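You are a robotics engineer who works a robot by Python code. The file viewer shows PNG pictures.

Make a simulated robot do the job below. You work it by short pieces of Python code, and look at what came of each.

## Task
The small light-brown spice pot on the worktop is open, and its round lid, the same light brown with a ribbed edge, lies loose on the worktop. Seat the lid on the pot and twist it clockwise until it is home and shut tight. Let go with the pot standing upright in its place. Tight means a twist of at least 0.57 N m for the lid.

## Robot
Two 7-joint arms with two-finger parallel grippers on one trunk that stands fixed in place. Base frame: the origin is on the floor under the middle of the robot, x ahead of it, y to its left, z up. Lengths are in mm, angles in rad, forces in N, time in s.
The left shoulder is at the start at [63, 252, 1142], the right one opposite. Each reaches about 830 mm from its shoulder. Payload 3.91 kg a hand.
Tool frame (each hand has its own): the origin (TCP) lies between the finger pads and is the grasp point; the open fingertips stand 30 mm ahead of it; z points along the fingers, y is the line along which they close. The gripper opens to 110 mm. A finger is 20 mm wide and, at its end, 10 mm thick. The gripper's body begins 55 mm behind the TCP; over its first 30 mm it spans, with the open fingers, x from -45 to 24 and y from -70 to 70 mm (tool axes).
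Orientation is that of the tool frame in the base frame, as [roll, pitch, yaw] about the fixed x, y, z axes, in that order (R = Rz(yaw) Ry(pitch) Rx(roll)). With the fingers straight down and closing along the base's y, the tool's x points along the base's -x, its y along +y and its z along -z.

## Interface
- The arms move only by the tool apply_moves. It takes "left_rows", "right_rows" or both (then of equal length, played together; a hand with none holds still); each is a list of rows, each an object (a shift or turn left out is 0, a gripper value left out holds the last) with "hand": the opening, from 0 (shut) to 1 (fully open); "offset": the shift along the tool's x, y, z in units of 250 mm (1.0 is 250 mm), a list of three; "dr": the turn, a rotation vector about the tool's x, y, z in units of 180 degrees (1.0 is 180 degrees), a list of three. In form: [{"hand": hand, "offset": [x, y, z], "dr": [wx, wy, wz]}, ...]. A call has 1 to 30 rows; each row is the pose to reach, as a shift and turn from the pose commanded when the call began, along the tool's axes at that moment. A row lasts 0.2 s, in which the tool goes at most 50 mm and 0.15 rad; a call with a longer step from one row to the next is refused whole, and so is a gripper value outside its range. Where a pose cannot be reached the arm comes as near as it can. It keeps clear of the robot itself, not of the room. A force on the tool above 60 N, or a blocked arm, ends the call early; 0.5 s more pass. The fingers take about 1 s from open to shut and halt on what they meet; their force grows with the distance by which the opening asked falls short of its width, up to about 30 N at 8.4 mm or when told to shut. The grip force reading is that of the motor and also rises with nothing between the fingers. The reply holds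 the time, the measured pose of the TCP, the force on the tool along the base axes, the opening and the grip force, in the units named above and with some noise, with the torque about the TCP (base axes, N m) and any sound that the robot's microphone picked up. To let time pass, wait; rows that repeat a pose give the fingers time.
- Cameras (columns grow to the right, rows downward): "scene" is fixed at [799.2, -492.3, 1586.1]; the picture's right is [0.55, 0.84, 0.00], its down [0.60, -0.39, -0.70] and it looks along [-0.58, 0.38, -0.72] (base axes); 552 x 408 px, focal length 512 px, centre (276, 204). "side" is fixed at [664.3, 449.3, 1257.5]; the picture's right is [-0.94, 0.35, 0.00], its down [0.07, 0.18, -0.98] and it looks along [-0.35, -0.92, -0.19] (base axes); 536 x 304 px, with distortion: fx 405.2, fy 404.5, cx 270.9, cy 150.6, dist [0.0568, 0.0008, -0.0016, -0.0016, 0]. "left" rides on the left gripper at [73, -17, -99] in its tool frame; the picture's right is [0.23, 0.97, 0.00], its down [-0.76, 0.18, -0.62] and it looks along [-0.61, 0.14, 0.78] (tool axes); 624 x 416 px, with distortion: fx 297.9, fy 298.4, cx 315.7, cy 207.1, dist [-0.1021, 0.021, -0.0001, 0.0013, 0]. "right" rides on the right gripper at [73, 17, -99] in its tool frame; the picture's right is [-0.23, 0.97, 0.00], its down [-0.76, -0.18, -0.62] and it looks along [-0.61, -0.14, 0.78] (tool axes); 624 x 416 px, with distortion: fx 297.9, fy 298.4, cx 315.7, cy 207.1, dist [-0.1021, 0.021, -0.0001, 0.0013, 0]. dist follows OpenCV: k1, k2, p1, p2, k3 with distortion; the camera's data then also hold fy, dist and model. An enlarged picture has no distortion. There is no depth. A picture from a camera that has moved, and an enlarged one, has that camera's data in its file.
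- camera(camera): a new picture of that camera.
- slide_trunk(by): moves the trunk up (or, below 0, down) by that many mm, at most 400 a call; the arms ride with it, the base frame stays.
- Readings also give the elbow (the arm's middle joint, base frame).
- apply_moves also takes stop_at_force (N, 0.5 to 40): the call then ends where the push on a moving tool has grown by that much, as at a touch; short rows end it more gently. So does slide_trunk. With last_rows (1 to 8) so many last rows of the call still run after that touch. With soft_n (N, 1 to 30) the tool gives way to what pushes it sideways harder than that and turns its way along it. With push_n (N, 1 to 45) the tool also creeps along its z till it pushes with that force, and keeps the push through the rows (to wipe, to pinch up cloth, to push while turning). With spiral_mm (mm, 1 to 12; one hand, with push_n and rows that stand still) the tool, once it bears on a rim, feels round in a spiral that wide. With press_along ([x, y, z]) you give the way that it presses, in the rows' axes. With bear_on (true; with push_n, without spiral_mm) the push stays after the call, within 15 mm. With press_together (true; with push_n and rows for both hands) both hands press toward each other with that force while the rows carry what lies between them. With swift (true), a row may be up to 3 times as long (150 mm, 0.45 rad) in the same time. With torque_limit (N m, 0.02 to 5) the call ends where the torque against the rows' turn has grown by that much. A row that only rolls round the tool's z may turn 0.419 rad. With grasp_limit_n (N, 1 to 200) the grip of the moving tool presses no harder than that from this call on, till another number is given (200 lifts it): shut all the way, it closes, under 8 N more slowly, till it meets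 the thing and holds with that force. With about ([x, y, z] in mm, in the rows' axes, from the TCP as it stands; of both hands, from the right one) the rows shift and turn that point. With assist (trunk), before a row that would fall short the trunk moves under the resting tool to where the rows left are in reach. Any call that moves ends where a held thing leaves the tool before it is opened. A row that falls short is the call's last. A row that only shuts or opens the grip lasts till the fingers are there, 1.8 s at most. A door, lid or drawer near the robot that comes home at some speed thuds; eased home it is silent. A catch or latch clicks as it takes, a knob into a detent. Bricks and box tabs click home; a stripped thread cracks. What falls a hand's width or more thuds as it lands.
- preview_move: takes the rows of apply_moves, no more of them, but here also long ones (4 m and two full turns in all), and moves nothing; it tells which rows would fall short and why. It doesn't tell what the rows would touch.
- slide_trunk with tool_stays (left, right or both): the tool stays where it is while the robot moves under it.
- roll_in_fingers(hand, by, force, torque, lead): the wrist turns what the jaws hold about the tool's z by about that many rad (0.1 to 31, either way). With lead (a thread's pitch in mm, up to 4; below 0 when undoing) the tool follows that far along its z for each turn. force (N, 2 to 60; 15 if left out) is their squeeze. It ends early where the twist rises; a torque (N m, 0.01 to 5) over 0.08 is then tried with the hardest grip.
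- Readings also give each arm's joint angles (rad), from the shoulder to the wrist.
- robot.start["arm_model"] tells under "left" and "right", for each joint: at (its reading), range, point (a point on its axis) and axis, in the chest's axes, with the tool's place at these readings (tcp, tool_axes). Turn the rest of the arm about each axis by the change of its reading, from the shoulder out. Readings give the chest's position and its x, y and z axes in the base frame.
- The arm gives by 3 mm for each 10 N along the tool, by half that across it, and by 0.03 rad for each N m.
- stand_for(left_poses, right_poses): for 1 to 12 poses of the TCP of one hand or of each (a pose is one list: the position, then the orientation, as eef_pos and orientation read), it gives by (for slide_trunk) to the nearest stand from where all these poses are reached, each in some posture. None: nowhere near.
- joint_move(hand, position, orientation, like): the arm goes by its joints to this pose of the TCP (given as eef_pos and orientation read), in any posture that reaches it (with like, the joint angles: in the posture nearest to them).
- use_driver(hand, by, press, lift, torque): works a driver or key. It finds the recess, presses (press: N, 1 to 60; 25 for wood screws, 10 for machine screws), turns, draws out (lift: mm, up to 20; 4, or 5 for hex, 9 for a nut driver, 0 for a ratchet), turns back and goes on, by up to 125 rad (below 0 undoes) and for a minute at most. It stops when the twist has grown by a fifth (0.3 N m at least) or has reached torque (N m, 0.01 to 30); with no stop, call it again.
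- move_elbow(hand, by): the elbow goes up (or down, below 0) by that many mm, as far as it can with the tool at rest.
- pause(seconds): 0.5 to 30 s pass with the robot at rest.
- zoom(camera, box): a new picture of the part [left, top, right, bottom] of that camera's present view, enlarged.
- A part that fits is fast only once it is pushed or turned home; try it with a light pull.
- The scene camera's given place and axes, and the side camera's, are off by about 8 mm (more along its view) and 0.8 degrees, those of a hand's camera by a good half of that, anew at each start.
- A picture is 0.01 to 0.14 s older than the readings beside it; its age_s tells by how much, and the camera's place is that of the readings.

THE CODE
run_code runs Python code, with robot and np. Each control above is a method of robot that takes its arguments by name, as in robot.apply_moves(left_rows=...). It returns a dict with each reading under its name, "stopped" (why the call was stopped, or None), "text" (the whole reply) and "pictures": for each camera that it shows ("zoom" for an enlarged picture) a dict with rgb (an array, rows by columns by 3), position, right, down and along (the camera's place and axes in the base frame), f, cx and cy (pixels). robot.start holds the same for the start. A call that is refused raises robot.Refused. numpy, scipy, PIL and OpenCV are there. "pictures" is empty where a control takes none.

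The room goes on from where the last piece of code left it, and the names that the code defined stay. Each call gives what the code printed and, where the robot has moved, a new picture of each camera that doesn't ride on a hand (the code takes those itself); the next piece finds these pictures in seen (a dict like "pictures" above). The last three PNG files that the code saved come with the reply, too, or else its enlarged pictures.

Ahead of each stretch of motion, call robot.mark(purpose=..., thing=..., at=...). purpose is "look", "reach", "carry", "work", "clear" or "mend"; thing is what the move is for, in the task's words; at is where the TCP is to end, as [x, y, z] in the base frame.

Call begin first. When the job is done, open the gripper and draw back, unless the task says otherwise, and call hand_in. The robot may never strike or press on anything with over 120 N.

Request:
begin()

```text
The code runs in /workdir/runs/start0.
clock: 0.0
left_eef_pos: [365.8, -7.0, 1250.9]
left_orientation: [-3.141, -0.002, -3.141]
left_ft_force: [-0.7, 0.2, 0.9]
left_wrist_torque: [0.04, 0.02, 0.01]
left_width: 110.1
left_finger_force: 0.0
left_joint angles: [2.506, 0.138, -1.185, 1.557, -1.059, 1.981, -1.518]
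left_elbow: [350.0, 271.6, 1303.7]
right_eef_pos: [272.9, -334.9, 1209.9]
right_orientation: [3.142, -0.001, 3.141]
right_ft_force: [0.1, 0.8, 0.1]
right_wrist_torque: [0.01, 0.0, 0.01]
right_width: 110.0
right_finger_force: 0.0
right_joint angles: [0.595, 2.026, 0.606, 2.203, -0.74, 1.813, -2.286]
right_elbow: [63.6, -543.1, 1306.0]
trunk travel left (down, up): [-405.0, 109.0]
chest position: [44.6, 0.3, 1151.3]
chest axes: [[0.8964, 0.0, -0.4433], [0.0, 1.0, 0.0], [0.4433, 0.0, 0.8964]]
at 0 s; pictures: scene, side
```

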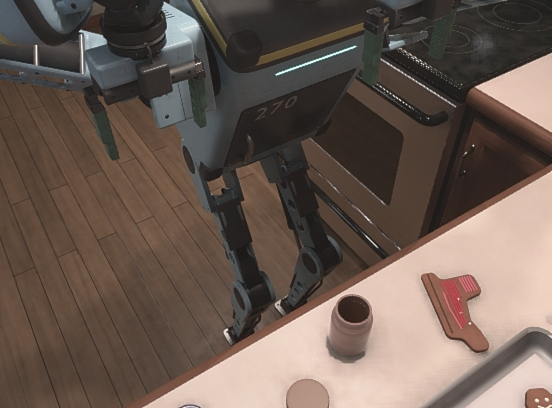

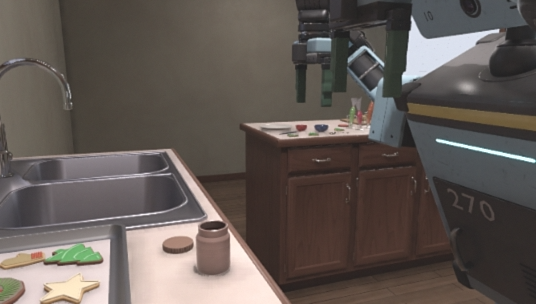

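```python
import numpy as np, cv2
from PIL import Image
print(robot.start.keys())
for k,v in robot.start.items():
    if k not in ('pictures',): print(k, v)
print({k:{a:b for a,b in v.items() if a!='rgb'} for k,v in robot.start['pictures'].items()})
zs = robot.zoom(camera='scene', box=[270,270,408,408])
zd = robot.zoom(camera='side', box=[150,205,250,285])
print(zs['text']); print({a:b for a,b in zs['pictures']['zoom'].items() if a!='rgb'}, zs['pictures']['zoom']['rgb'].shape)
print({a:b for a,b in zd['pictures']['zoom'].items() if a!='rgb'}, zd['pictures']['zoom']['rgb'].shape)
```

```text
dict_keys(['stopped', 'text', 'clock', 'left_eef_pos', 'left_orientation', 'left_ft_force', 'left_wrist_torque', 'left_width', 'left_finger_force', 'left_joint angles', 'left_elbow', 'right_eef_pos', 'right_orientation', 'right_ft_force', 'right_wrist_torque', 'right_width', 'right_finger_force', 'right_joint angles', 'right_elbow', 'trunk travel left (down, up)', 'chest position', 'chest axes', 'pictures', 'arm_model'])
stopped None
text clock: 0.0
left_eef_pos: [365.8, -7.0, 1250.9]
left_orientation: [-3.141, -0.002, -3.141]
left_ft_force: [-0.7, 0.2, 0.9]
left_wrist_torque: [0.04, 0.02, 0.01]
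left_width: 110.1
left_finger_force: 0.0
left_joint angles: [2.506, 0.138, -1.185, 1.557, -1.059, 1.981, -1.518]
left_elbow: [350.0, 271.6, 1303.7]
right_eef_pos: [272.9, -334.9, 1209.9]
right_orientation: [3.142, -0.001, 3.141]
right_ft_force: [0.1, 0.8, 0.1]
right_wrist_torque: [0.01, 0.0, 0.01]
right_width: 110.0
right_finger_force: 0.0
right_joint angles: [0.595, 2.026, 0.606, 2.203, -0.74, 1.813, -2.286]
right_elbow: [63.6, -543.1, 1306.0]
trunk travel left (down, up): [-405.0, 109.0]
chest position: [44.6, 0.3, 1151.3]
chest axes: [[0.8964, 0.0, -0.4433], [0.0, 1.0, 0.0], [0.4433, 0.0, 0.8964]]
clock 0.0
left_eef_pos [365.8, -7.0, 1250.9]
left_orientation [-3.141, -0.002, -3.141]
left_ft_force [-0.7, 0.2, 0.9]
left_wrist_torque [0.04, 0.02, 0.01]
left_width 110.1
left_finger_force 0.0
left_joint angles [2.506, 0.138, -1.185, 1.557, -1.059, 1.981, -1.518]
left_elbow [350.0, 271.6, 1303.7]
right_eef_pos [272.9, -334.9, 1209.9]
right_orientation [3.142, -0.001, 3.141]
right_ft_force [0.1, 0.8, 0.1]
right_wrist_torque [0.01, 0.0, 0.01]
right_width 110.0
right_finger_force 0.0
right_joint angles [0.595, 2.026, 0.606, 2.203, -0.74, 1.813, -2.286]
right_elbow [63.6, -543.1, 1306.0]
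trunk travel left (down, up) [-405.0, 109.0]
chest position [44.6, 0.3, 1151.3]
chest axes [[0.8964, 0.0, -0.4433], [0.0, 1.0, 0.0], [0.4433, 0.0, 0.8964]]
arm_model {'left': {'at': [2.50682, 0.13753, -1.18438, 1.55631, -1.05941, 1.98165, -1.51913], 'range': [[-1.15192, 2.96706], [-0.40143, 2.56563], [-2.56563, 2.56563], [0.03491, 2.51327], [-2.86234, 2.86234], [-2.00713, 2.00713], [-3.00197, 3.00197]], 'point': [[20.0, 182.0, 0.0], [20.0, 252.0, 0.0], [78.6, 265.7, 79.6], [208.6, 270.1, 275.2], [204.8, 184.6, 332.2], [158.9, -6.6, 402.6], [183.3, -6.6, 353.3]], 'axis': [[0.0, -1.0, 0.0], [-0.8052, 0.0, 0.593], [-0.5874, -0.1371, -0.7976], [0.7765, -0.3734, -0.5076], [0.2197, 0.9154, -0.3373], [0.8951, -0.0516, 0.4429], [-0.4435, 0.0003, 0.8963]], 'slides': [False, False, False, False, False, False, False], 'tcp': [243.1, -6.6, 232.3], 'tool_axes': [[-0.8963, 0.0, -0.4435], [0.0001, 1.0, -0.0003], [0.4435, -0.0003, -0.8963]]}, 'right': {'at': [0.59498, 2.0265, 0.6058, 2.20295, -0.73985, 1.81375, -2.28586], 'range': [[-1.15192, 2.96706], [-0.40143, 2.56563], [-2.56563, 2.56563], [0.03491, 2.51327], [-2.86234, 2.86234], [-2.00713, 2.00713], [-3.00197, 3.00197]], 'point': [[20.0, -182.0, 0.0], [20.0, -252.0, 0.0], [-4.6, -341.7, 36.4], [-50.2, -543.3, 147.8], [-3.6, -488.6, 221.3], [93.2, -335.5, 325.3], [117.6, -335.5, 276.0]], 'axis': [[0.0, -1.0, 0.0], [-0.8282, 0.0, -0.5604], [-0.2466, -0.898, 0.3644], [-0.8853, 0.3617, 0.2922], [0.4637, 0.7328, 0.4979], [-0.6768, 0.6557, -0.3347], [0.4434, 0.0001, -0.8963]], 'slides': [False, False, False, False, False, False, False], 'tcp': [177.5, -335.5, 155.0], 'tool_axes': [[-0.8963, 0.0001, -0.4434], [0.0001, 1.0, 0.0002], [0.4434, 0.0001, -0.8963]]}}
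{'scene': {'position': array([ 799.2, -492.3, 1586.1]), 'right': array([0.5471, 0.8371, 0.    ]), 'down': array([ 0.6009, -0.3927, -0.6962]), 'along': array([-0.5828,  0.3809, -0.7178]), 'f': 512.3, 'cx': 276.0, 'cy': 204.0, 'age_s': 0.136}, 'right': {'position': array([ 199.6, -316.6, 1310.3]), 'right': array([2.267e-01, 9.739e-01, 8.000e-04]), 'down': array([ 0.7616, -0.1779,  0.6231]), 'along': array([ 0.6071, -0.1406, -0.7821]), 'f': 297.9, 'cx': 315.7, 'cy': 207.1, 'fy': 298.4, 'dist': array([-1.021e-01,  2.100e-02, -1.000e-04,  1.300e-03,  0.000e+00]), 'model': 'radial', 'age_s': 0.131}, 'left': {'position': array([ 293.2,  -23.6, 1350.1]), 'right': array([-2.277e-01,  9.737e-01, -5.000e-04]), 'down': array([0.7611, 0.1783, 0.6237]), 'along': array([ 0.6073,  0.1417, -0.7817]), 'f': 297.9, 'cx': 315.7, 'cy': 207.1, 'fy': 298.4, 'dist': array([-1.021e-01,  2.100e-02, -1.000e-04,  1.300e-03,  0.000e+00]), 'model': 'radial', 'age_s': 0.139}, 'side': {'position': array([ 664.3,  449.3, 1257.5]), 'right': array([-0.9359,  0.3522,  0.    ]), 'down': array([ 0.0686,  0.1823, -0.9808]), 'along': array([-0.3454, -0.918 , -0.1948]), 'f': 405.2, 'cx': 270.9, 'cy': 150.6, 'fy': 404.5, 'dist': array([ 0.0568,  0.0008, -0.0016, -0.0016,  0.    ]), 'model': 'radial', 'age_s': 0.121}}
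2.96 times; it has an f, cx and cy of its own
{'position': array([ 799.2, -492.3, 1586.1]), 'right': array([0.5471, 0.8371, 0.    ]), 'down': array([ 0.6009, -0.3927, -0.6962]), 'along': array([-0.5828,  0.3809, -0.7178]), 'f': 1514.6, 'cx': 89.7, 'cy': -195.1, 'age_s': 0.136} (408, 552, 3)
{'position': array([ 664.3,  449.3, 1257.5]), 'right': array([-0.9359,  0.3522,  0.    ]), 'down': array([ 0.0686,  0.1823, -0.9808]), 'along': array([-0.3454, -0.918 , -0.1948]), 'f': 1556.7, 'cx': 538.3, 'cy': -208.5, 'age_s': 0.121} (306, 536, 3)
at 0 s; pictures: 002_zoom.png, 003_zoom.png
```

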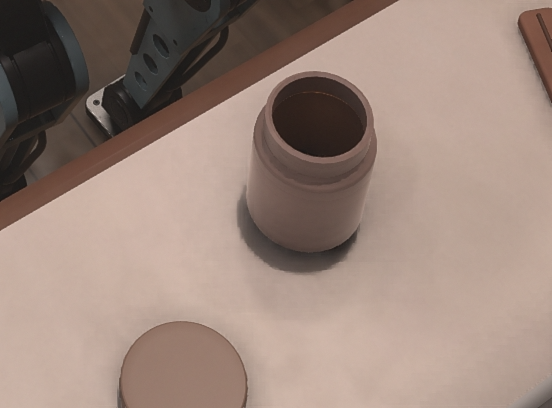

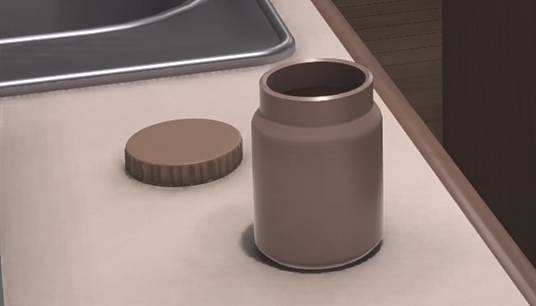

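```python
cl = robot.camera(camera='left'); cr = robot.camera(camera='right')
for n,c in (('left',cl),('right',cr)):
    p=c['pictures'][n]
    Image.fromarray(p['rgb']).save(n+'0.png')
    print({a:b for a,b in p.items() if a!='rgb'})
```

```text
{'position': array([ 293.2,  -23.6, 1350.1]), 'right': array([-2.277e-01,  9.737e-01, -5.000e-04]), 'down': array([0.7611, 0.1783, 0.6237]), 'along': array([ 0.6073,  0.1417, -0.7817]), 'f': 297.9, 'cx': 315.7, 'cy': 207.1, 'fy': 298.4, 'dist': array([-1.021e-01,  2.100e-02, -1.000e-04,  1.300e-03,  0.000e+00]), 'model': 'radial', 'age_s': 0.139}
{'position': array([ 199.6, -316.6, 1310.3]), 'right': array([2.267e-01, 9.739e-01, 8.000e-04]), 'down': array([ 0.7616, -0.1779,  0.6231]), 'along': array([ 0.6071, -0.1406, -0.7821]), 'f': 297.9, 'cx': 315.7, 'cy': 207.1, 'fy': 298.4, 'dist': array([-1.021e-01,  2.100e-02, -1.000e-04,  1.300e-03,  0.000e+00]), 'model': 'radial', 'age_s': 0.131}
at 0 s; pictures: left0.png, right0.png
```

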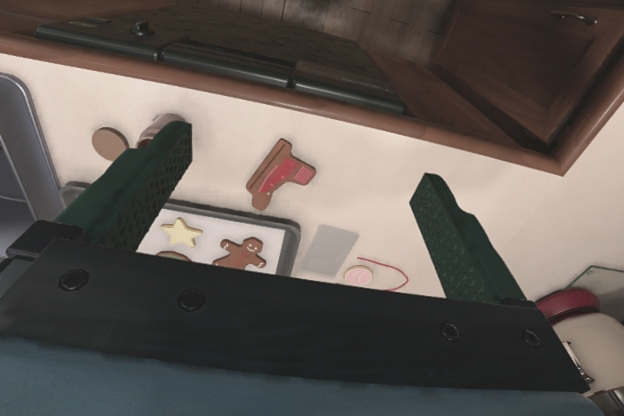

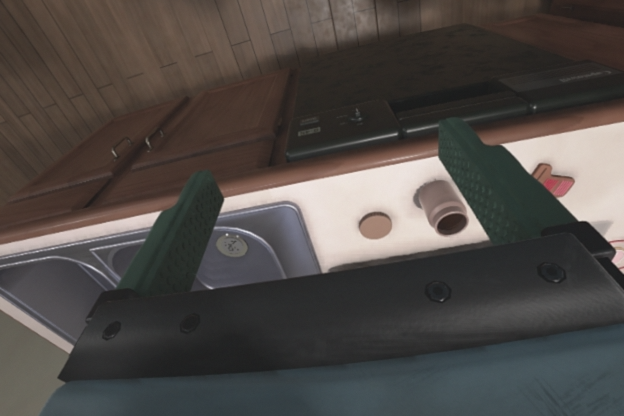

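```python
Z={}
def zoom(name, cam, box):
    r=robot.zoom(camera=cam, box=box); p=r['pictures']['zoom']; Z[name]=p
    im=Image.fromarray(p['rgb']); im=im.resize((im.width*2,im.height*2),Image.BICUBIC); im.save(name+'.png')
    print(name, r['text'], p['rgb'].shape, p['f'],p['cx'],p['cy'])
    return p
zoom('r_both','right',[350,170,480,250])
zoom('l_lid','left',[80,105,190,175])
zoom('s_pot','scene',[305,288,397,364])
```

```text
r_both 4.62 times; it has an f, cx and cy of its own (414, 624, 3) 1376.0 -158.6 192.9
l_lid 4.92 times; it has an f, cx and cy of its own (414, 624, 3) 1466.4 1256.1 558.5
s_pot 5.37 times; it has an f, cx and cy of its own (408, 552, 3) 2750.2 -126.6 -450.9
at 0 s; pictures: r_both.png, l_lid.png, s_pot.png
```

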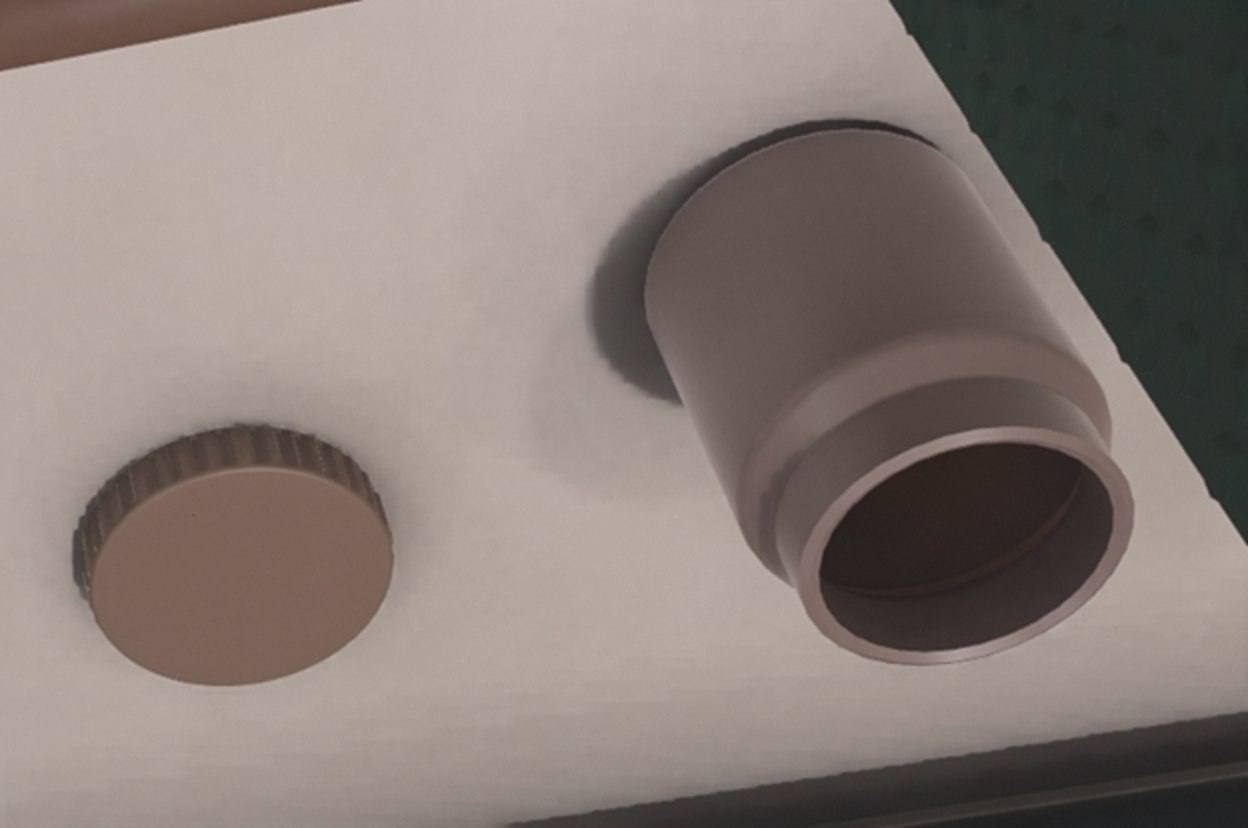

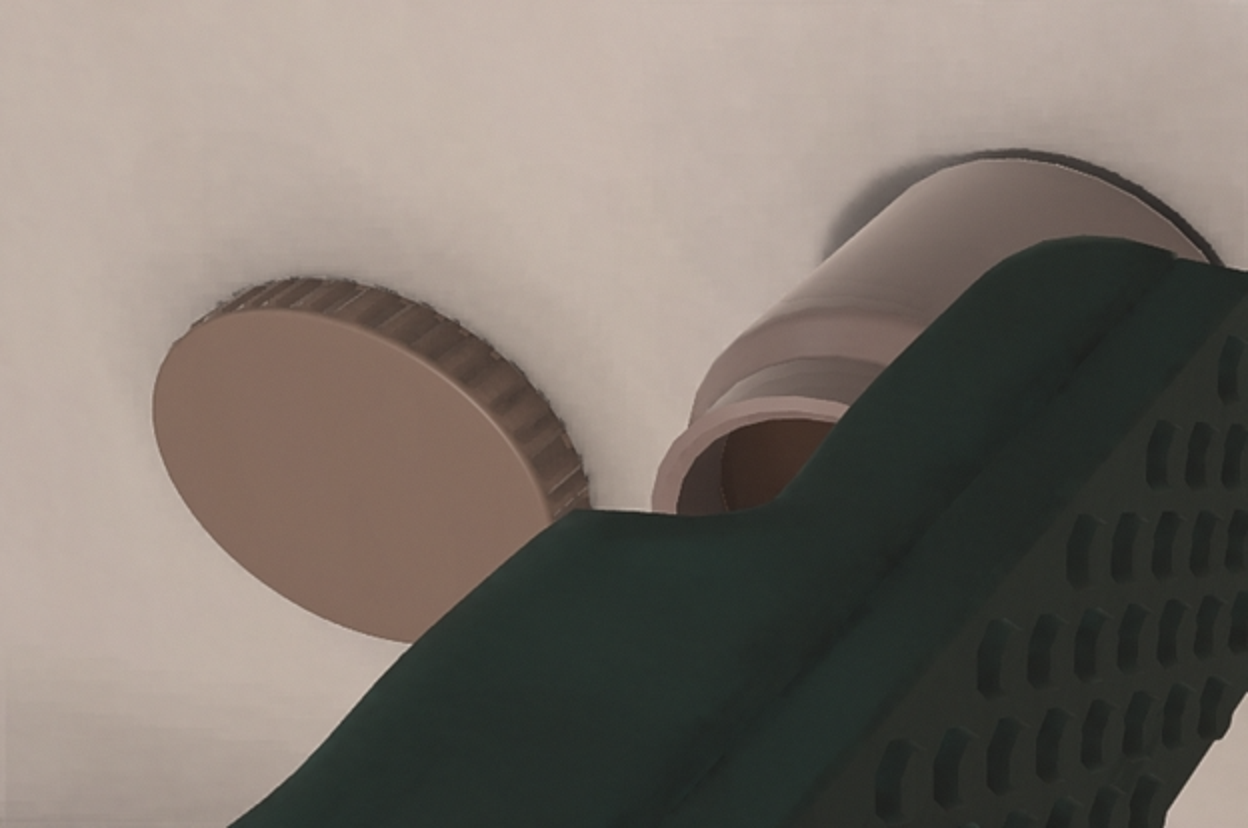

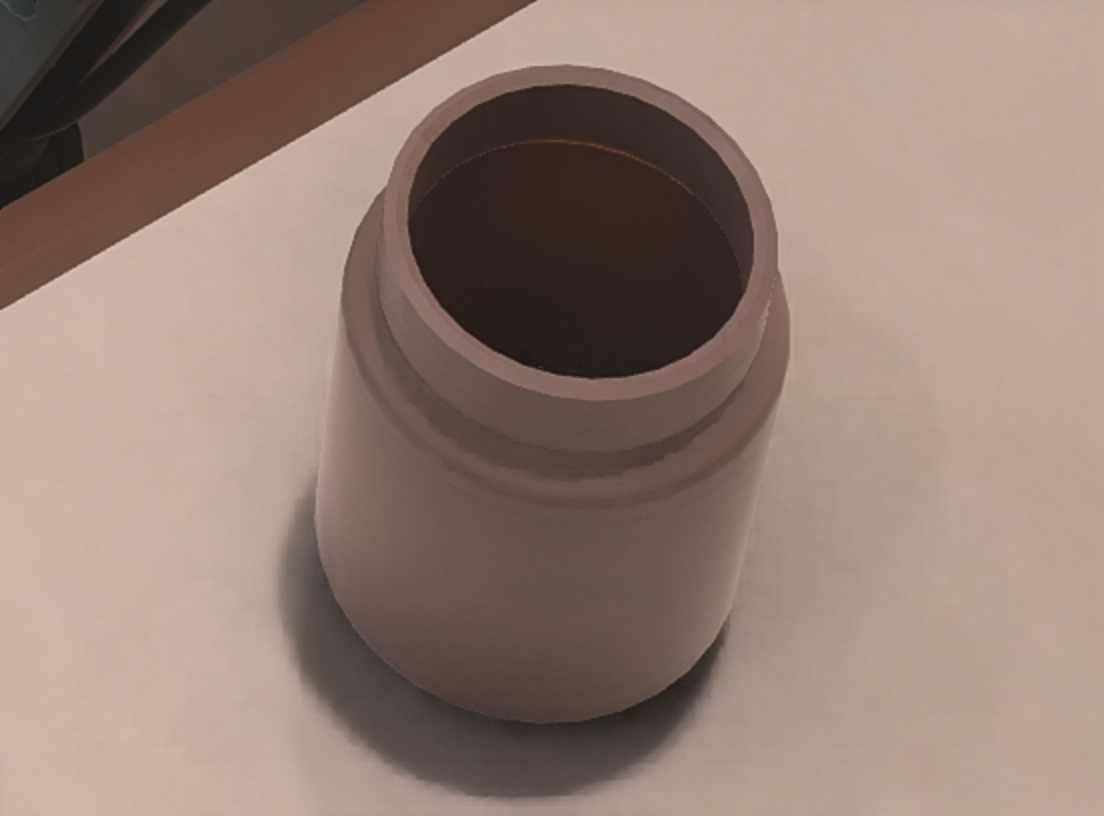

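```python
zoom('s_lid','scene',[262,340,354,408])
zoom('d_pot','side',[165,218,265,280])
zoom('d_lid','side',[135,220,225,271])
```

```text
s_lid 6.00 times; it has an f, cx and cy of its own (408, 552, 3) 3073.7 84.0 -816.0
d_pot 4.95 times; it has an f, cx and cy of its own (306, 536, 3) 2004.6 542.6 -332.5
d_lid 6.00 times; it has an f, cx and cy of its own (306, 536, 3) 2431.2 808.8 -414.2
at 0 s; pictures: s_lid.png, d_pot.png, d_lid.png
```

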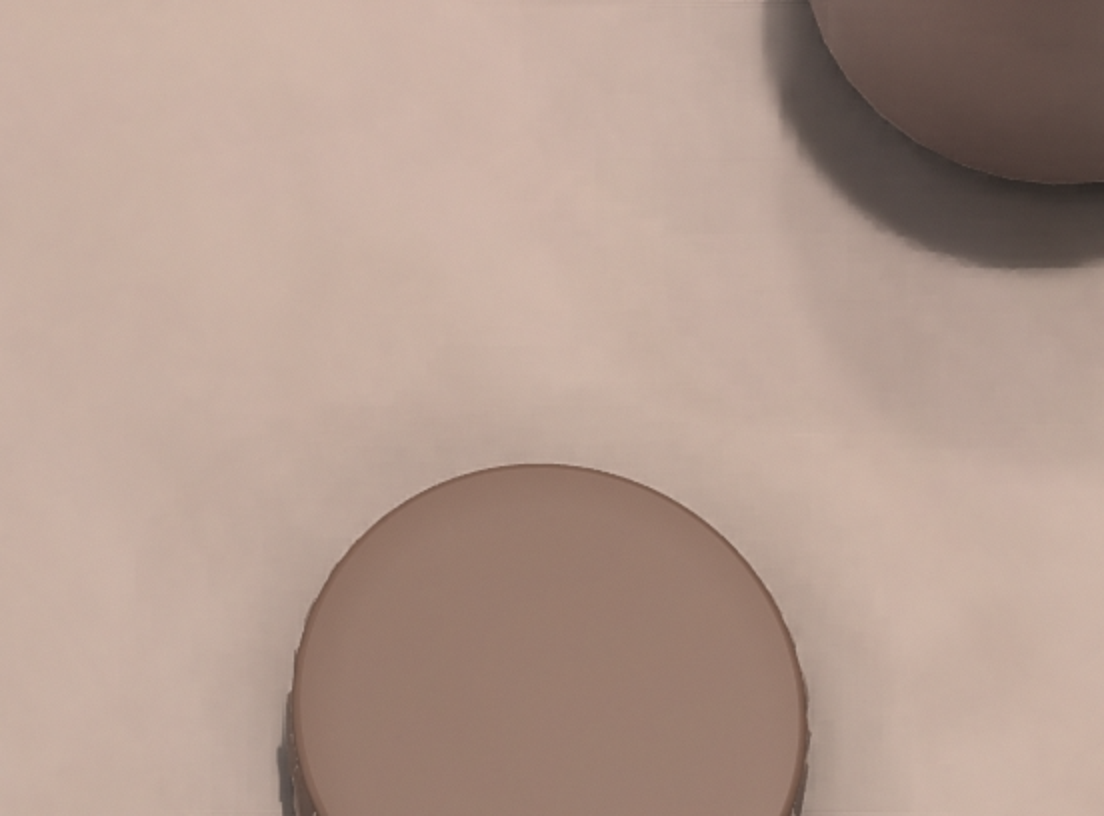

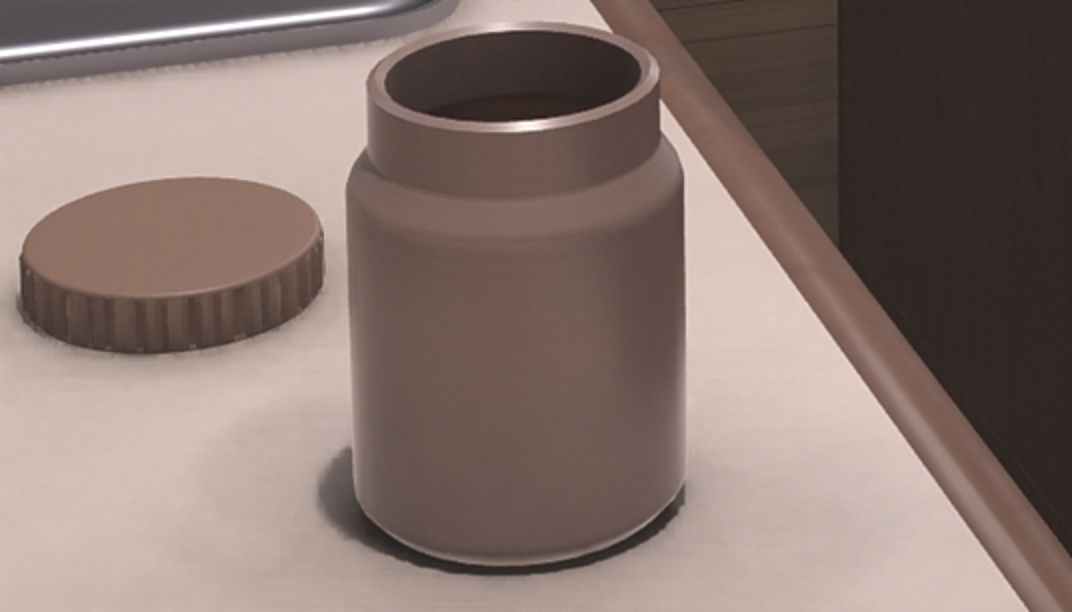

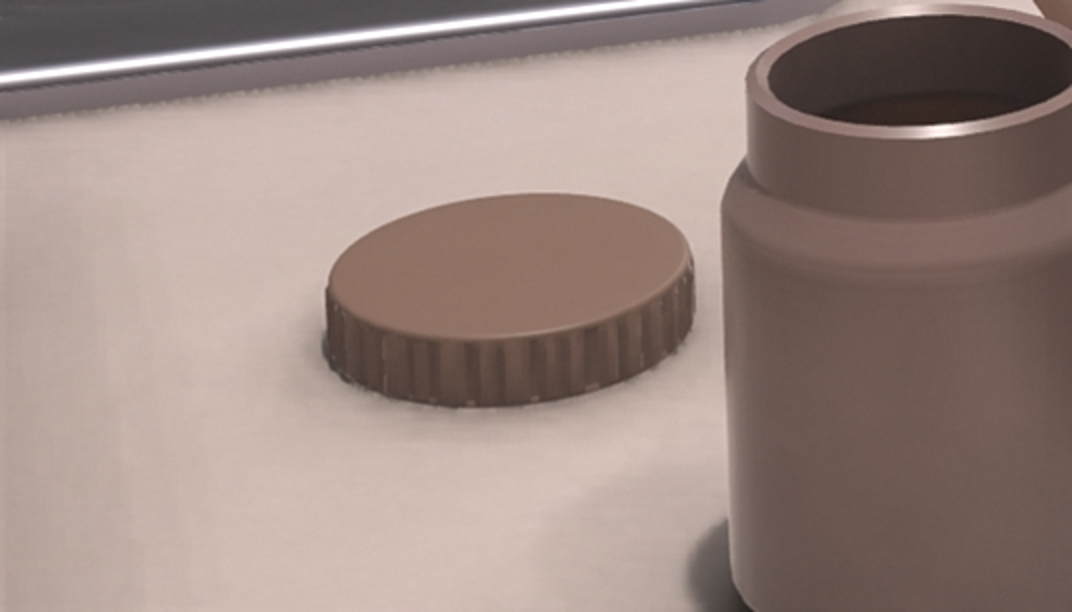

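```python
from scipy.optimize import least_squares
from scipy.spatial.transform import Rotation as Ro
def camRt(p, d=None):
    R=np.array([p['right'],p['down'],p['along']]).T; t=np.array(p['position'],float)
    if d is not None:
        t=t+R@d[:3]; R=R@Ro.from_rotvec(d[3:]).as_matrix()
    return R,t
def proj(p,X,d=None):
    R,t=camRt(p,d); q=(np.atleast_2d(X)-t)@R
    return np.c_[p['f']*q[:,0]/q[:,2]+p['cx'], p['f']*q[:,1]/q[:,2]+p['cy']]
def back(p,uv,z,d=None):
    R,t=camRt(p,d); uv=np.atleast_2d(uv).astype(float)
    if 'dist' in p:
        K=np.array([[p['f'],0,p['cx']],[0,p['fy'],p['cy']],[0,0,1]])
        n=cv2.undistortPoints(uv.reshape(-1,1,2),K,np.array(p['dist'])).reshape(-1,2)
    else: n=np.c_[(uv[:,0]-p['cx'])/p['f'],(uv[:,1]-p['cy'])/p['f']]
    v=np.c_[n,np.ones(len(n))]@R.T
    return t+v*((z-t[2])/v[:,2])[:,None]
TH=np.linspace(0,2*np.pi,721)
def circ(c,r): return np.c_[c[0]+r*np.cos(TH),c[1]+r*np.sin(TH),np.full(len(TH),c[2])]
def cres(p,uv,c,r,d=None):
    X=back(p,uv,c[2],d); v=X[:,:2]-np.array(c[:2]); a=np.arctan2(v[:,1],v[:,0])
    def P(a): return proj(p,np.c_[c[0]+r*np.cos(a),c[1]+r*np.sin(a),np.full(len(a),c[2])],d)
    p0=P(a); tg=P(a+1e-3)-p0; tg/=np.linalg.norm(tg,axis=1)[:,None]
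    e=np.array(uv)-p0
    return e[:,0]*tg[:,1]-e[:,1]*tg[:,0]
obs=[ # (picture, camera, circle, points in 2x picture)
('r_both','right','lidtop',[(90,595),(110,645),(160,676),(222,686),(300,669),(360,627),(392,555),(370,503),(320,474),(260,466),(190,480),(125,523)]),
('r_both','right','rim',[(799,585),(825,637),(915,665),(1010,645),(1090,592),(1133,510),(1100,449),(1015,426),(920,445),(835,503)]),
('r_both','right','base',[(645,290),(660,238),(710,181),(780,141),(855,129),(920,140)]),
('l_lid','left','lidtop',[(153,410),(175,345),(275,308),(380,335),(470,395),(540,490),(412,642),(330,620),(240,565),(175,485)]),
('l_lid','left','rim',[(652,500),(675,440),(730,405),(790,396),(845,404)]),
('l_lid','left','base',[(940,172),(1005,158),(1080,170),(1150,206),(1205,255)]),
('s_pot','scene','rim',[(383,215),(420,122),(490,77),(565,65),(660,86),(740,152),(778,245),(750,330),(680,383),(595,400),(500,378),(420,310)]),
('s_pot','scene','base',[(322,560),(360,638),(440,699),(550,723),(650,702),(715,643)]),
('s_lid','scene','lidtop',[(294,705),(320,595),(400,507),(540,463),(660,493),(760,580),(806,720),(793,810),(313,810)]),
('d_pot','side','rim',[(367,85),(400,45),(460,27),(525,21),(600,29),(650,53),(660,75),(630,108),(570,127),(500,132),(430,123),(385,106)]),
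('d_pot','side','base',[(365,515),(420,550),(500,567),(580,558),(650,524),(682,487)]),
('d_lid','side','lidtop',[(329,282),(360,236),(440,205),(540,193),(630,204),(680,230),(690,256),(660,298),(580,328),(480,339),(390,330),(345,310)]),
('d_lid','side','lidbot',[(340,376),(400,400),(470,406),(540,401),(620,380),(675,349)]),
('r_both','right','lidbot',[(95,507),(150,455),(240,425),(310,436),(360,472)]),
('l_lid','left','lidbot',[(240,293),(310,278),(400,295),(490,348),(560,425),(588,490)]),
]
cams=['scene','side','left','right']
def model(x):
    px,py,zr,rr,rb,zt,lx,ly,hl,rl=x[:10]
    return {'rim':((px,py,zr),rr),'base':((px,py,zt+2),rb),'lidtop':((lx,ly,zt+hl),rl),'lidbot':((lx,ly,zt),rl+0.4)}
def resid(x,obs):
    m=model(x); out=[]
    D={c:x[10+6*i:16+6*i] for i,c in enumerate(cams)}
    for n,c,k,uv in obs:
        out.append(cres(Z[n],np.array(uv)/2.,*m[k],D[c])/1.0)
    for c in cams:
        s=1 if c in('scene','side') else .55
        out.append(D[c]/(s*np.array([4.5,4.5,7,.008,.008,.008])))
    return np.concatenate(out)
x0=np.r_[500,-160,1000,25,30,910,520,-250,12,28,np.zeros(24)]
sol=least_squares(resid,x0,args=(obs,),x_scale='jac')
cov=np.linalg.inv(sol.jac.T@sol.jac)
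np.set_printoptions(precision=3,suppress=True,linewidth=150)
print(sol.x[:10]); print(np.sqrt(np.diag(cov))[:10]); print(sol.x[10:].reshape(4,6)); print(sol.cost, len(sol.fun))
zt=sol.x[5]
D={c:sol.x[10+6*i:16+6*i] for i,c in enumerate(cams)}
S=robot.start['pictures']
print('edge',back(S['scene'],[(130,406),(300,308),(550,163)],zt,D['scene']))
print('boot cookie',back(S['scene'],[(422,275),(470,275),(480,293),(487,348),(447,337)],zt+5,D['scene']))
print('tray',back(S['scene'],[(425,406),(530,328),(550,332)],zt+15,D['scene']))
print('tray l',back(cl['pictures']['left'],[(62,183),(298,222),(290,275)],zt+15,D['left']))
```

```text
[ 481.353 -182.768 1065.254   22.41    22.641  994.834  497.599 -266.847   23.749   28.775]
[2.112 1.736 2.537 0.145 0.169 2.84  2.226 1.856 0.177 0.219]
[[-22.818 -44.692  41.728   0.062   0.027   0.04 ]
 [-78.797  31.405  65.818   0.133   0.186  -0.012]
 [ 12.573 -11.944 -45.552  -0.019  -0.009  -0.053]
 [ -3.012  19.633  -2.12   -0.038   0.077  -0.092]]
52462.66361431276 146
edge [[ 392.563 -454.2    994.834]
 [ 400.49  -201.726  994.834]
 [ 417.004  375.782  994.834]]
boot cookie [[463.015 -23.127 999.834]
 [504.715  33.51  999.834]
 [534.411  18.162 999.834]
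 [596.335 -47.59  999.834]
 [554.867 -76.292 999.834]]
tray [[ 604.61  -176.534 1009.834]
 [ 613.129   15.239 1009.834]
 [ 632.125   30.772 1009.834]]
tray l [[ 628.003 -380.658 1009.834]
 [ 592.021   25.568 1009.834]
 [ 737.421   42.467 1009.834]]
at 0 s; pictures: none, as the robot has not moved
```

```python
def fitc(X):
    A=np.c_[2*X[:,0],2*X[:,1],np.ones(len(X))]; b=(X[:,:2]**2).sum(1)
    s=np.linalg.lstsq(A,b,rcond=None)[0]; r=np.sqrt(s[2]+s[0]**2+s[1]**2)
    return np.r_[s[:2],r,np.std(np.linalg.norm(X[:,:2]-s[:2],axis=1))]
for n,c,k,uv in obs:
    for z in {'rim':(960,1000),'base':(880,920),'lidtop':(890,930),'lidbot':(880,920)}[k]:
        print(n,k,z,fitc(back(Z[n],np.array(uv)/2.,z)))
print({k:{a:b for a,b in v.items() if a!='rgb'} for k,v in Z.items()})
```

```text
r_both lidtop 890 [ 602.012 -291.378   30.773    0.51 ]
r_both lidtop 930 [ 563.715 -293.779   27.844    0.462]
r_both rim 960 [ 556.102 -174.524   27.246    0.306]
r_both rim 1000 [ 515.394 -190.747   24.135    0.271]
r_both base 880 [ 554.466 -174.569   31.682    0.118]
r_both base 920 [ 521.478 -187.772   28.737    0.107]
l_lid lidtop 890 [ 599.643 -331.403   31.197    0.156]
l_lid lidtop 930 [ 573.002 -304.644   28.485    0.143]
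l_lid rim 960 [ 551.793 -215.683   27.984    0.044]
l_lid rim 1000 [ 525.277 -195.987   25.115    0.04 ]
l_lid base 880 [ 550.367 -214.956   31.283    0.04 ]
l_lid base 920 [ 528.485 -198.674   28.621    0.037]
s_pot rim 960 [ 525.347 -181.699   25.729    0.166]
s_pot rim 1000 [ 542.843 -201.542   24.085    0.156]
s_pot base 880 [ 525.154 -179.881   30.357    0.167]
s_pot base 920 [ 540.679 -197.579   28.637    0.158]
s_lid lidtop 890 [ 572.638 -291.702   29.59     0.123]
s_lid lidtop 930 [ 585.657 -303.229   27.89     0.116]
d_pot rim 960 [ 506.194 -290.613   28.996    0.823]
d_pot rim 1000 [ 527.452 -191.129   25.097    0.712]
d_pot base 880 [ 510.206 -274.951   30.952    0.659]
d_pot base 920 [ 526.534 -198.209   27.673    0.589]
d_lid lidtop 890 [ 560.746 -398.075   32.298    0.557]
d_lid lidtop 930 [ 572.018 -305.844   28.782    0.496]
d_lid lidbot 880 [ 561.686 -393.903   33.199    0.076]
d_lid lidbot 920 [ 572.559 -304.557   29.681    0.068]
r_both lidbot 880 [ 599.296 -291.475   30.284    0.288]
r_both lidbot 920 [ 562.141 -293.81    27.469    0.261]
l_lid lidbot 880 [ 598.512 -330.371   31.586    0.112]
l_lid lidbot 920 [ 572.533 -304.268   28.898    0.103]
{'r_both': {'position': array([ 199.6, -316.6, 1310.3]), 'right': array([0.227, 0.974, 0.001]), 'down': array([ 0.762, -0.178,  0.623]), 'along': array([ 0.607, -0.141, -0.782]), 'f': 1376.0, 'cx': -158.6, 'cy': 192.9, 'age_s': 0.131}, 'l_lid': {'position': array([ 293.2,  -23.6, 1350.1]), 'right': array([-0.228,  0.974, -0.001]), 'down': array([0.761, 0.178, 0.624]), 'along': array([ 0.607,  0.142, -0.782]), 'f': 1466.4, 'cx': 1256.1, 'cy': 558.5, 'age_s': 0.139}, 's_pot': {'position': array([ 799.2, -492.3, 1586.1]), 'right': array([0.547, 0.837, 0.   ]), 'down': array([ 0.601, -0.393, -0.696]), 'along': array([-0.583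,  0.381, -0.718]), 'f': 2750.2, 'cx': -126.6, 'cy': -450.9, 'age_s': 0.136}, 's_lid': {'position': array([ 799.2, -492.3, 1586.1]), 'right': array([0.547, 0.837, 0.   ]), 'down': array([ 0.601, -0.393, -0.696]), 'along': array([-0.583,  0.381, -0.718]), 'f': 3073.7, 'cx': 84.0, 'cy': -816.0, 'age_s': 0.136}, 'd_pot': {'position': array([ 664.3,  449.3, 1257.5]), 'right': array([-0.936,  0.352,  0.   ]), 'down': array([ 0.069,  0.182, -0.981]), 'along': array([-0.345, -0.918, -0.195]), 'f': 2004.6, 'cx': 542.6, 'cy': -332.5, 'age_s': 0.121}, 'd_lid': {'position': array([ 664.3,  449.3, 1257.5]), 'right': array([-0.936,  0.352,  0.   ]), 'down': array([ 0.069,  0.182, -0.981]), 'along': array([-0.345, -0.918, -0.195]), 'f': 2431.2, 'cx': 808.8, 'cy': -414.2, 'age_s': 0.121}}
at 0 s; pictures: none, as the robot has not moved
```

```python
x0=np.r_[528,-195,995,25,28,915,572,-302,12,28.5,np.zeros(24)]
sol=least_squares(resid,x0,args=(obs,),x_scale='jac',loss='soft_l1')
cov=np.linalg.inv(sol.jac.T@sol.jac)
print(sol.x[:10]); print(np.sqrt(np.diag(cov))[:10]); print(sol.x[10:].reshape(4,6)); print(sol.cost, len(sol.fun))
zt=sol.x[5]
D={c:sol.x[10+6*i:16+6*i] for i,c in enumerate(cams)}
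print('edge',back(S['scene'],[(130,406),(300,308),(550,163)],zt,D['scene']))
print('boot cookie',back(S['scene'],[(422,275),(470,275),(480,293),(487,348),(447,337)],zt+5,D['scene']))
print('tray',back(S['scene'],[(425,406),(530,328),(550,332)],zt+15,D['scene']))
print('tray l',back(cl['pictures']['left'],[(62,183),(298,222),(290,275)],zt+15,D['left']))
def overlay(n,circs,d=None,s=2,out=None):
    p=Z[n]; im=cv2.resize(p['rgb'],None,fx=s,fy=s,interpolation=cv2.INTER_CUBIC)
    for c,r in circs:
        uv=proj(p,circ(c,r),d)*s
        for q in uv[::6]: cv2.circle(im,(int(round(q[0])),int(round(q[1]))),1,(0,255,0),-1)
    Image.fromarray(im).save((out or n)+'_o.png')
m=model(sol.x)
for n,c in (('r_both','right'),('d_pot','side'),('s_pot','scene')): overlay(n,m.values(),D[c])
```

```text
[ 523.599 -192.383  996.912   24.692   27.965  920.049  568.272 -297.618   10.672   28.155]
[2.751 3.045 4.083 0.223 0.315 4.719 3.099 3.256 0.212 0.259]
[[ 1.372 -5.886  0.693  0.015 -0.008  0.004]
 [-0.266  3.931  7.806  0.002  0.002 -0.008]
 [ 3.019 -0.104  1.257  0.003  0.003  0.003]
 [-3.417  1.835  0.467 -0.005  0.     0.002]]
34.61989058239677 146
edge [[ 442.829 -497.538  920.049]
 [ 441.383 -221.253  920.049]
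 [ 436.499  389.546  920.049]]
boot cookie [[500.58  -23.979 925.049]
 [542.833  40.127 925.049]
 [575.428  26.38  925.049]
 [645.568 -38.906 925.049]
 [601.85  -73.38  925.049]]
tray [[ 660.232 -177.529  935.049]
 [ 660.154   31.304  935.049]
 [ 680.11    49.746  935.049]]
tray l [[ 660.339 -398.48   935.049]
 [ 653.648   31.677  935.049]
 [ 808.221   43.731  935.049]]
at 0 s; pictures: r_both_o.png, d_pot_o.png, s_pot_o.png
```

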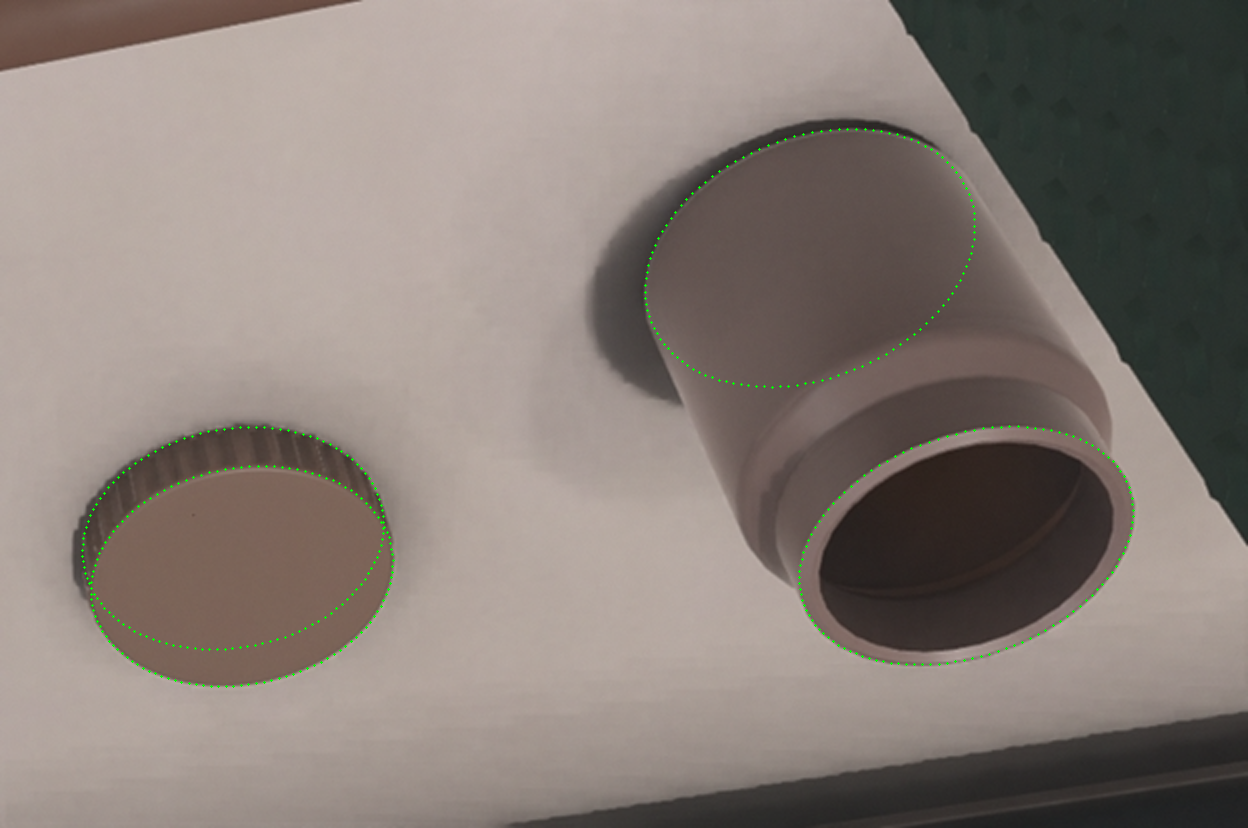

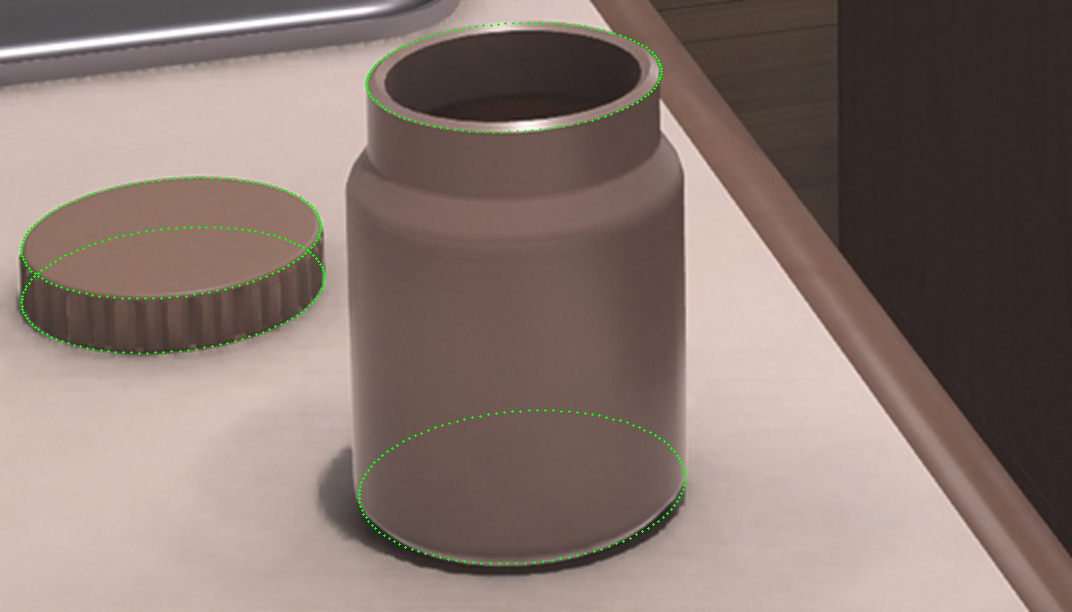

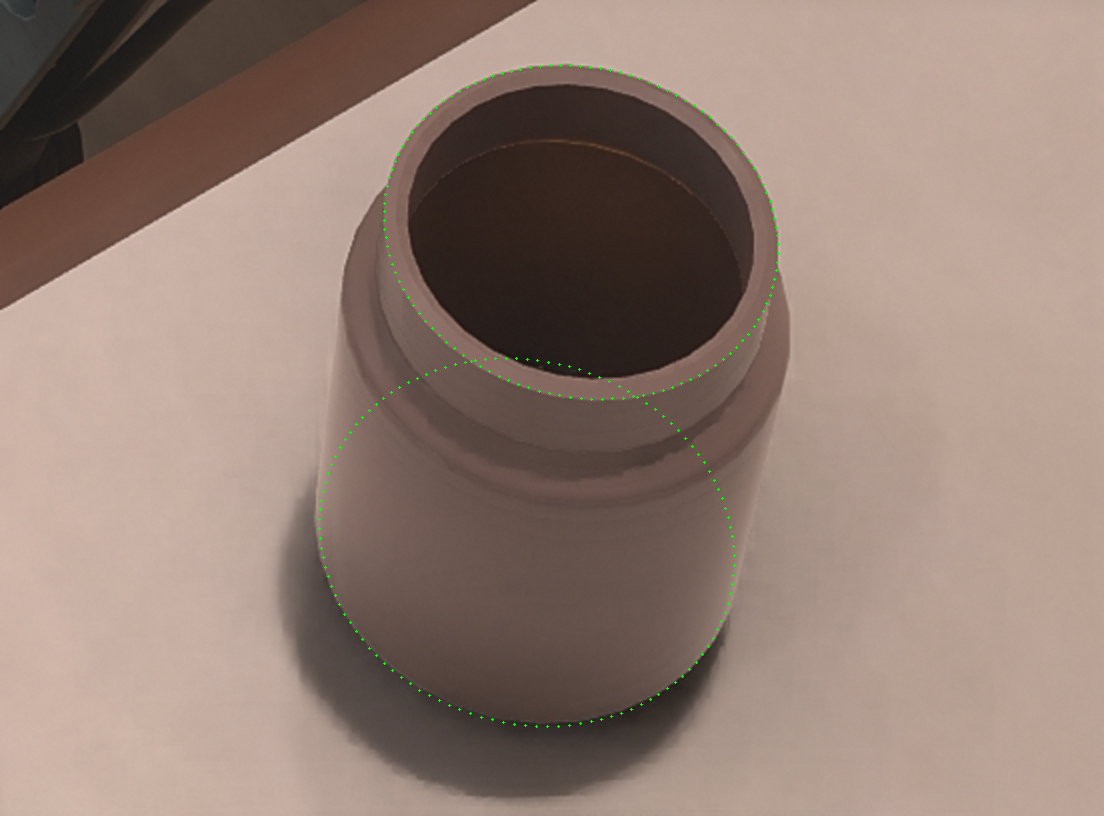

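```python
zoom('s_hand','scene',[40,0,260,165])
zoom('d_hand','side',[270,0,450,115])
zoom('d_hand2','side',[275,15,365,112])
```

```text
s_hand 2.47 times; it has an f, cx and cy of its own (408, 552, 3) 1266.8 587.6 504.4
d_hand 2.68 times; it has an f, cx and cy of its own (306, 536, 3) 1085.6 31.4 400.4
d_hand2 3.18 times; it has an f, cx and cy of its own (306, 536, 3) 1289.3 112.1 428.7
at 0 s; pictures: s_hand.png, d_hand.png, d_hand2.png
```

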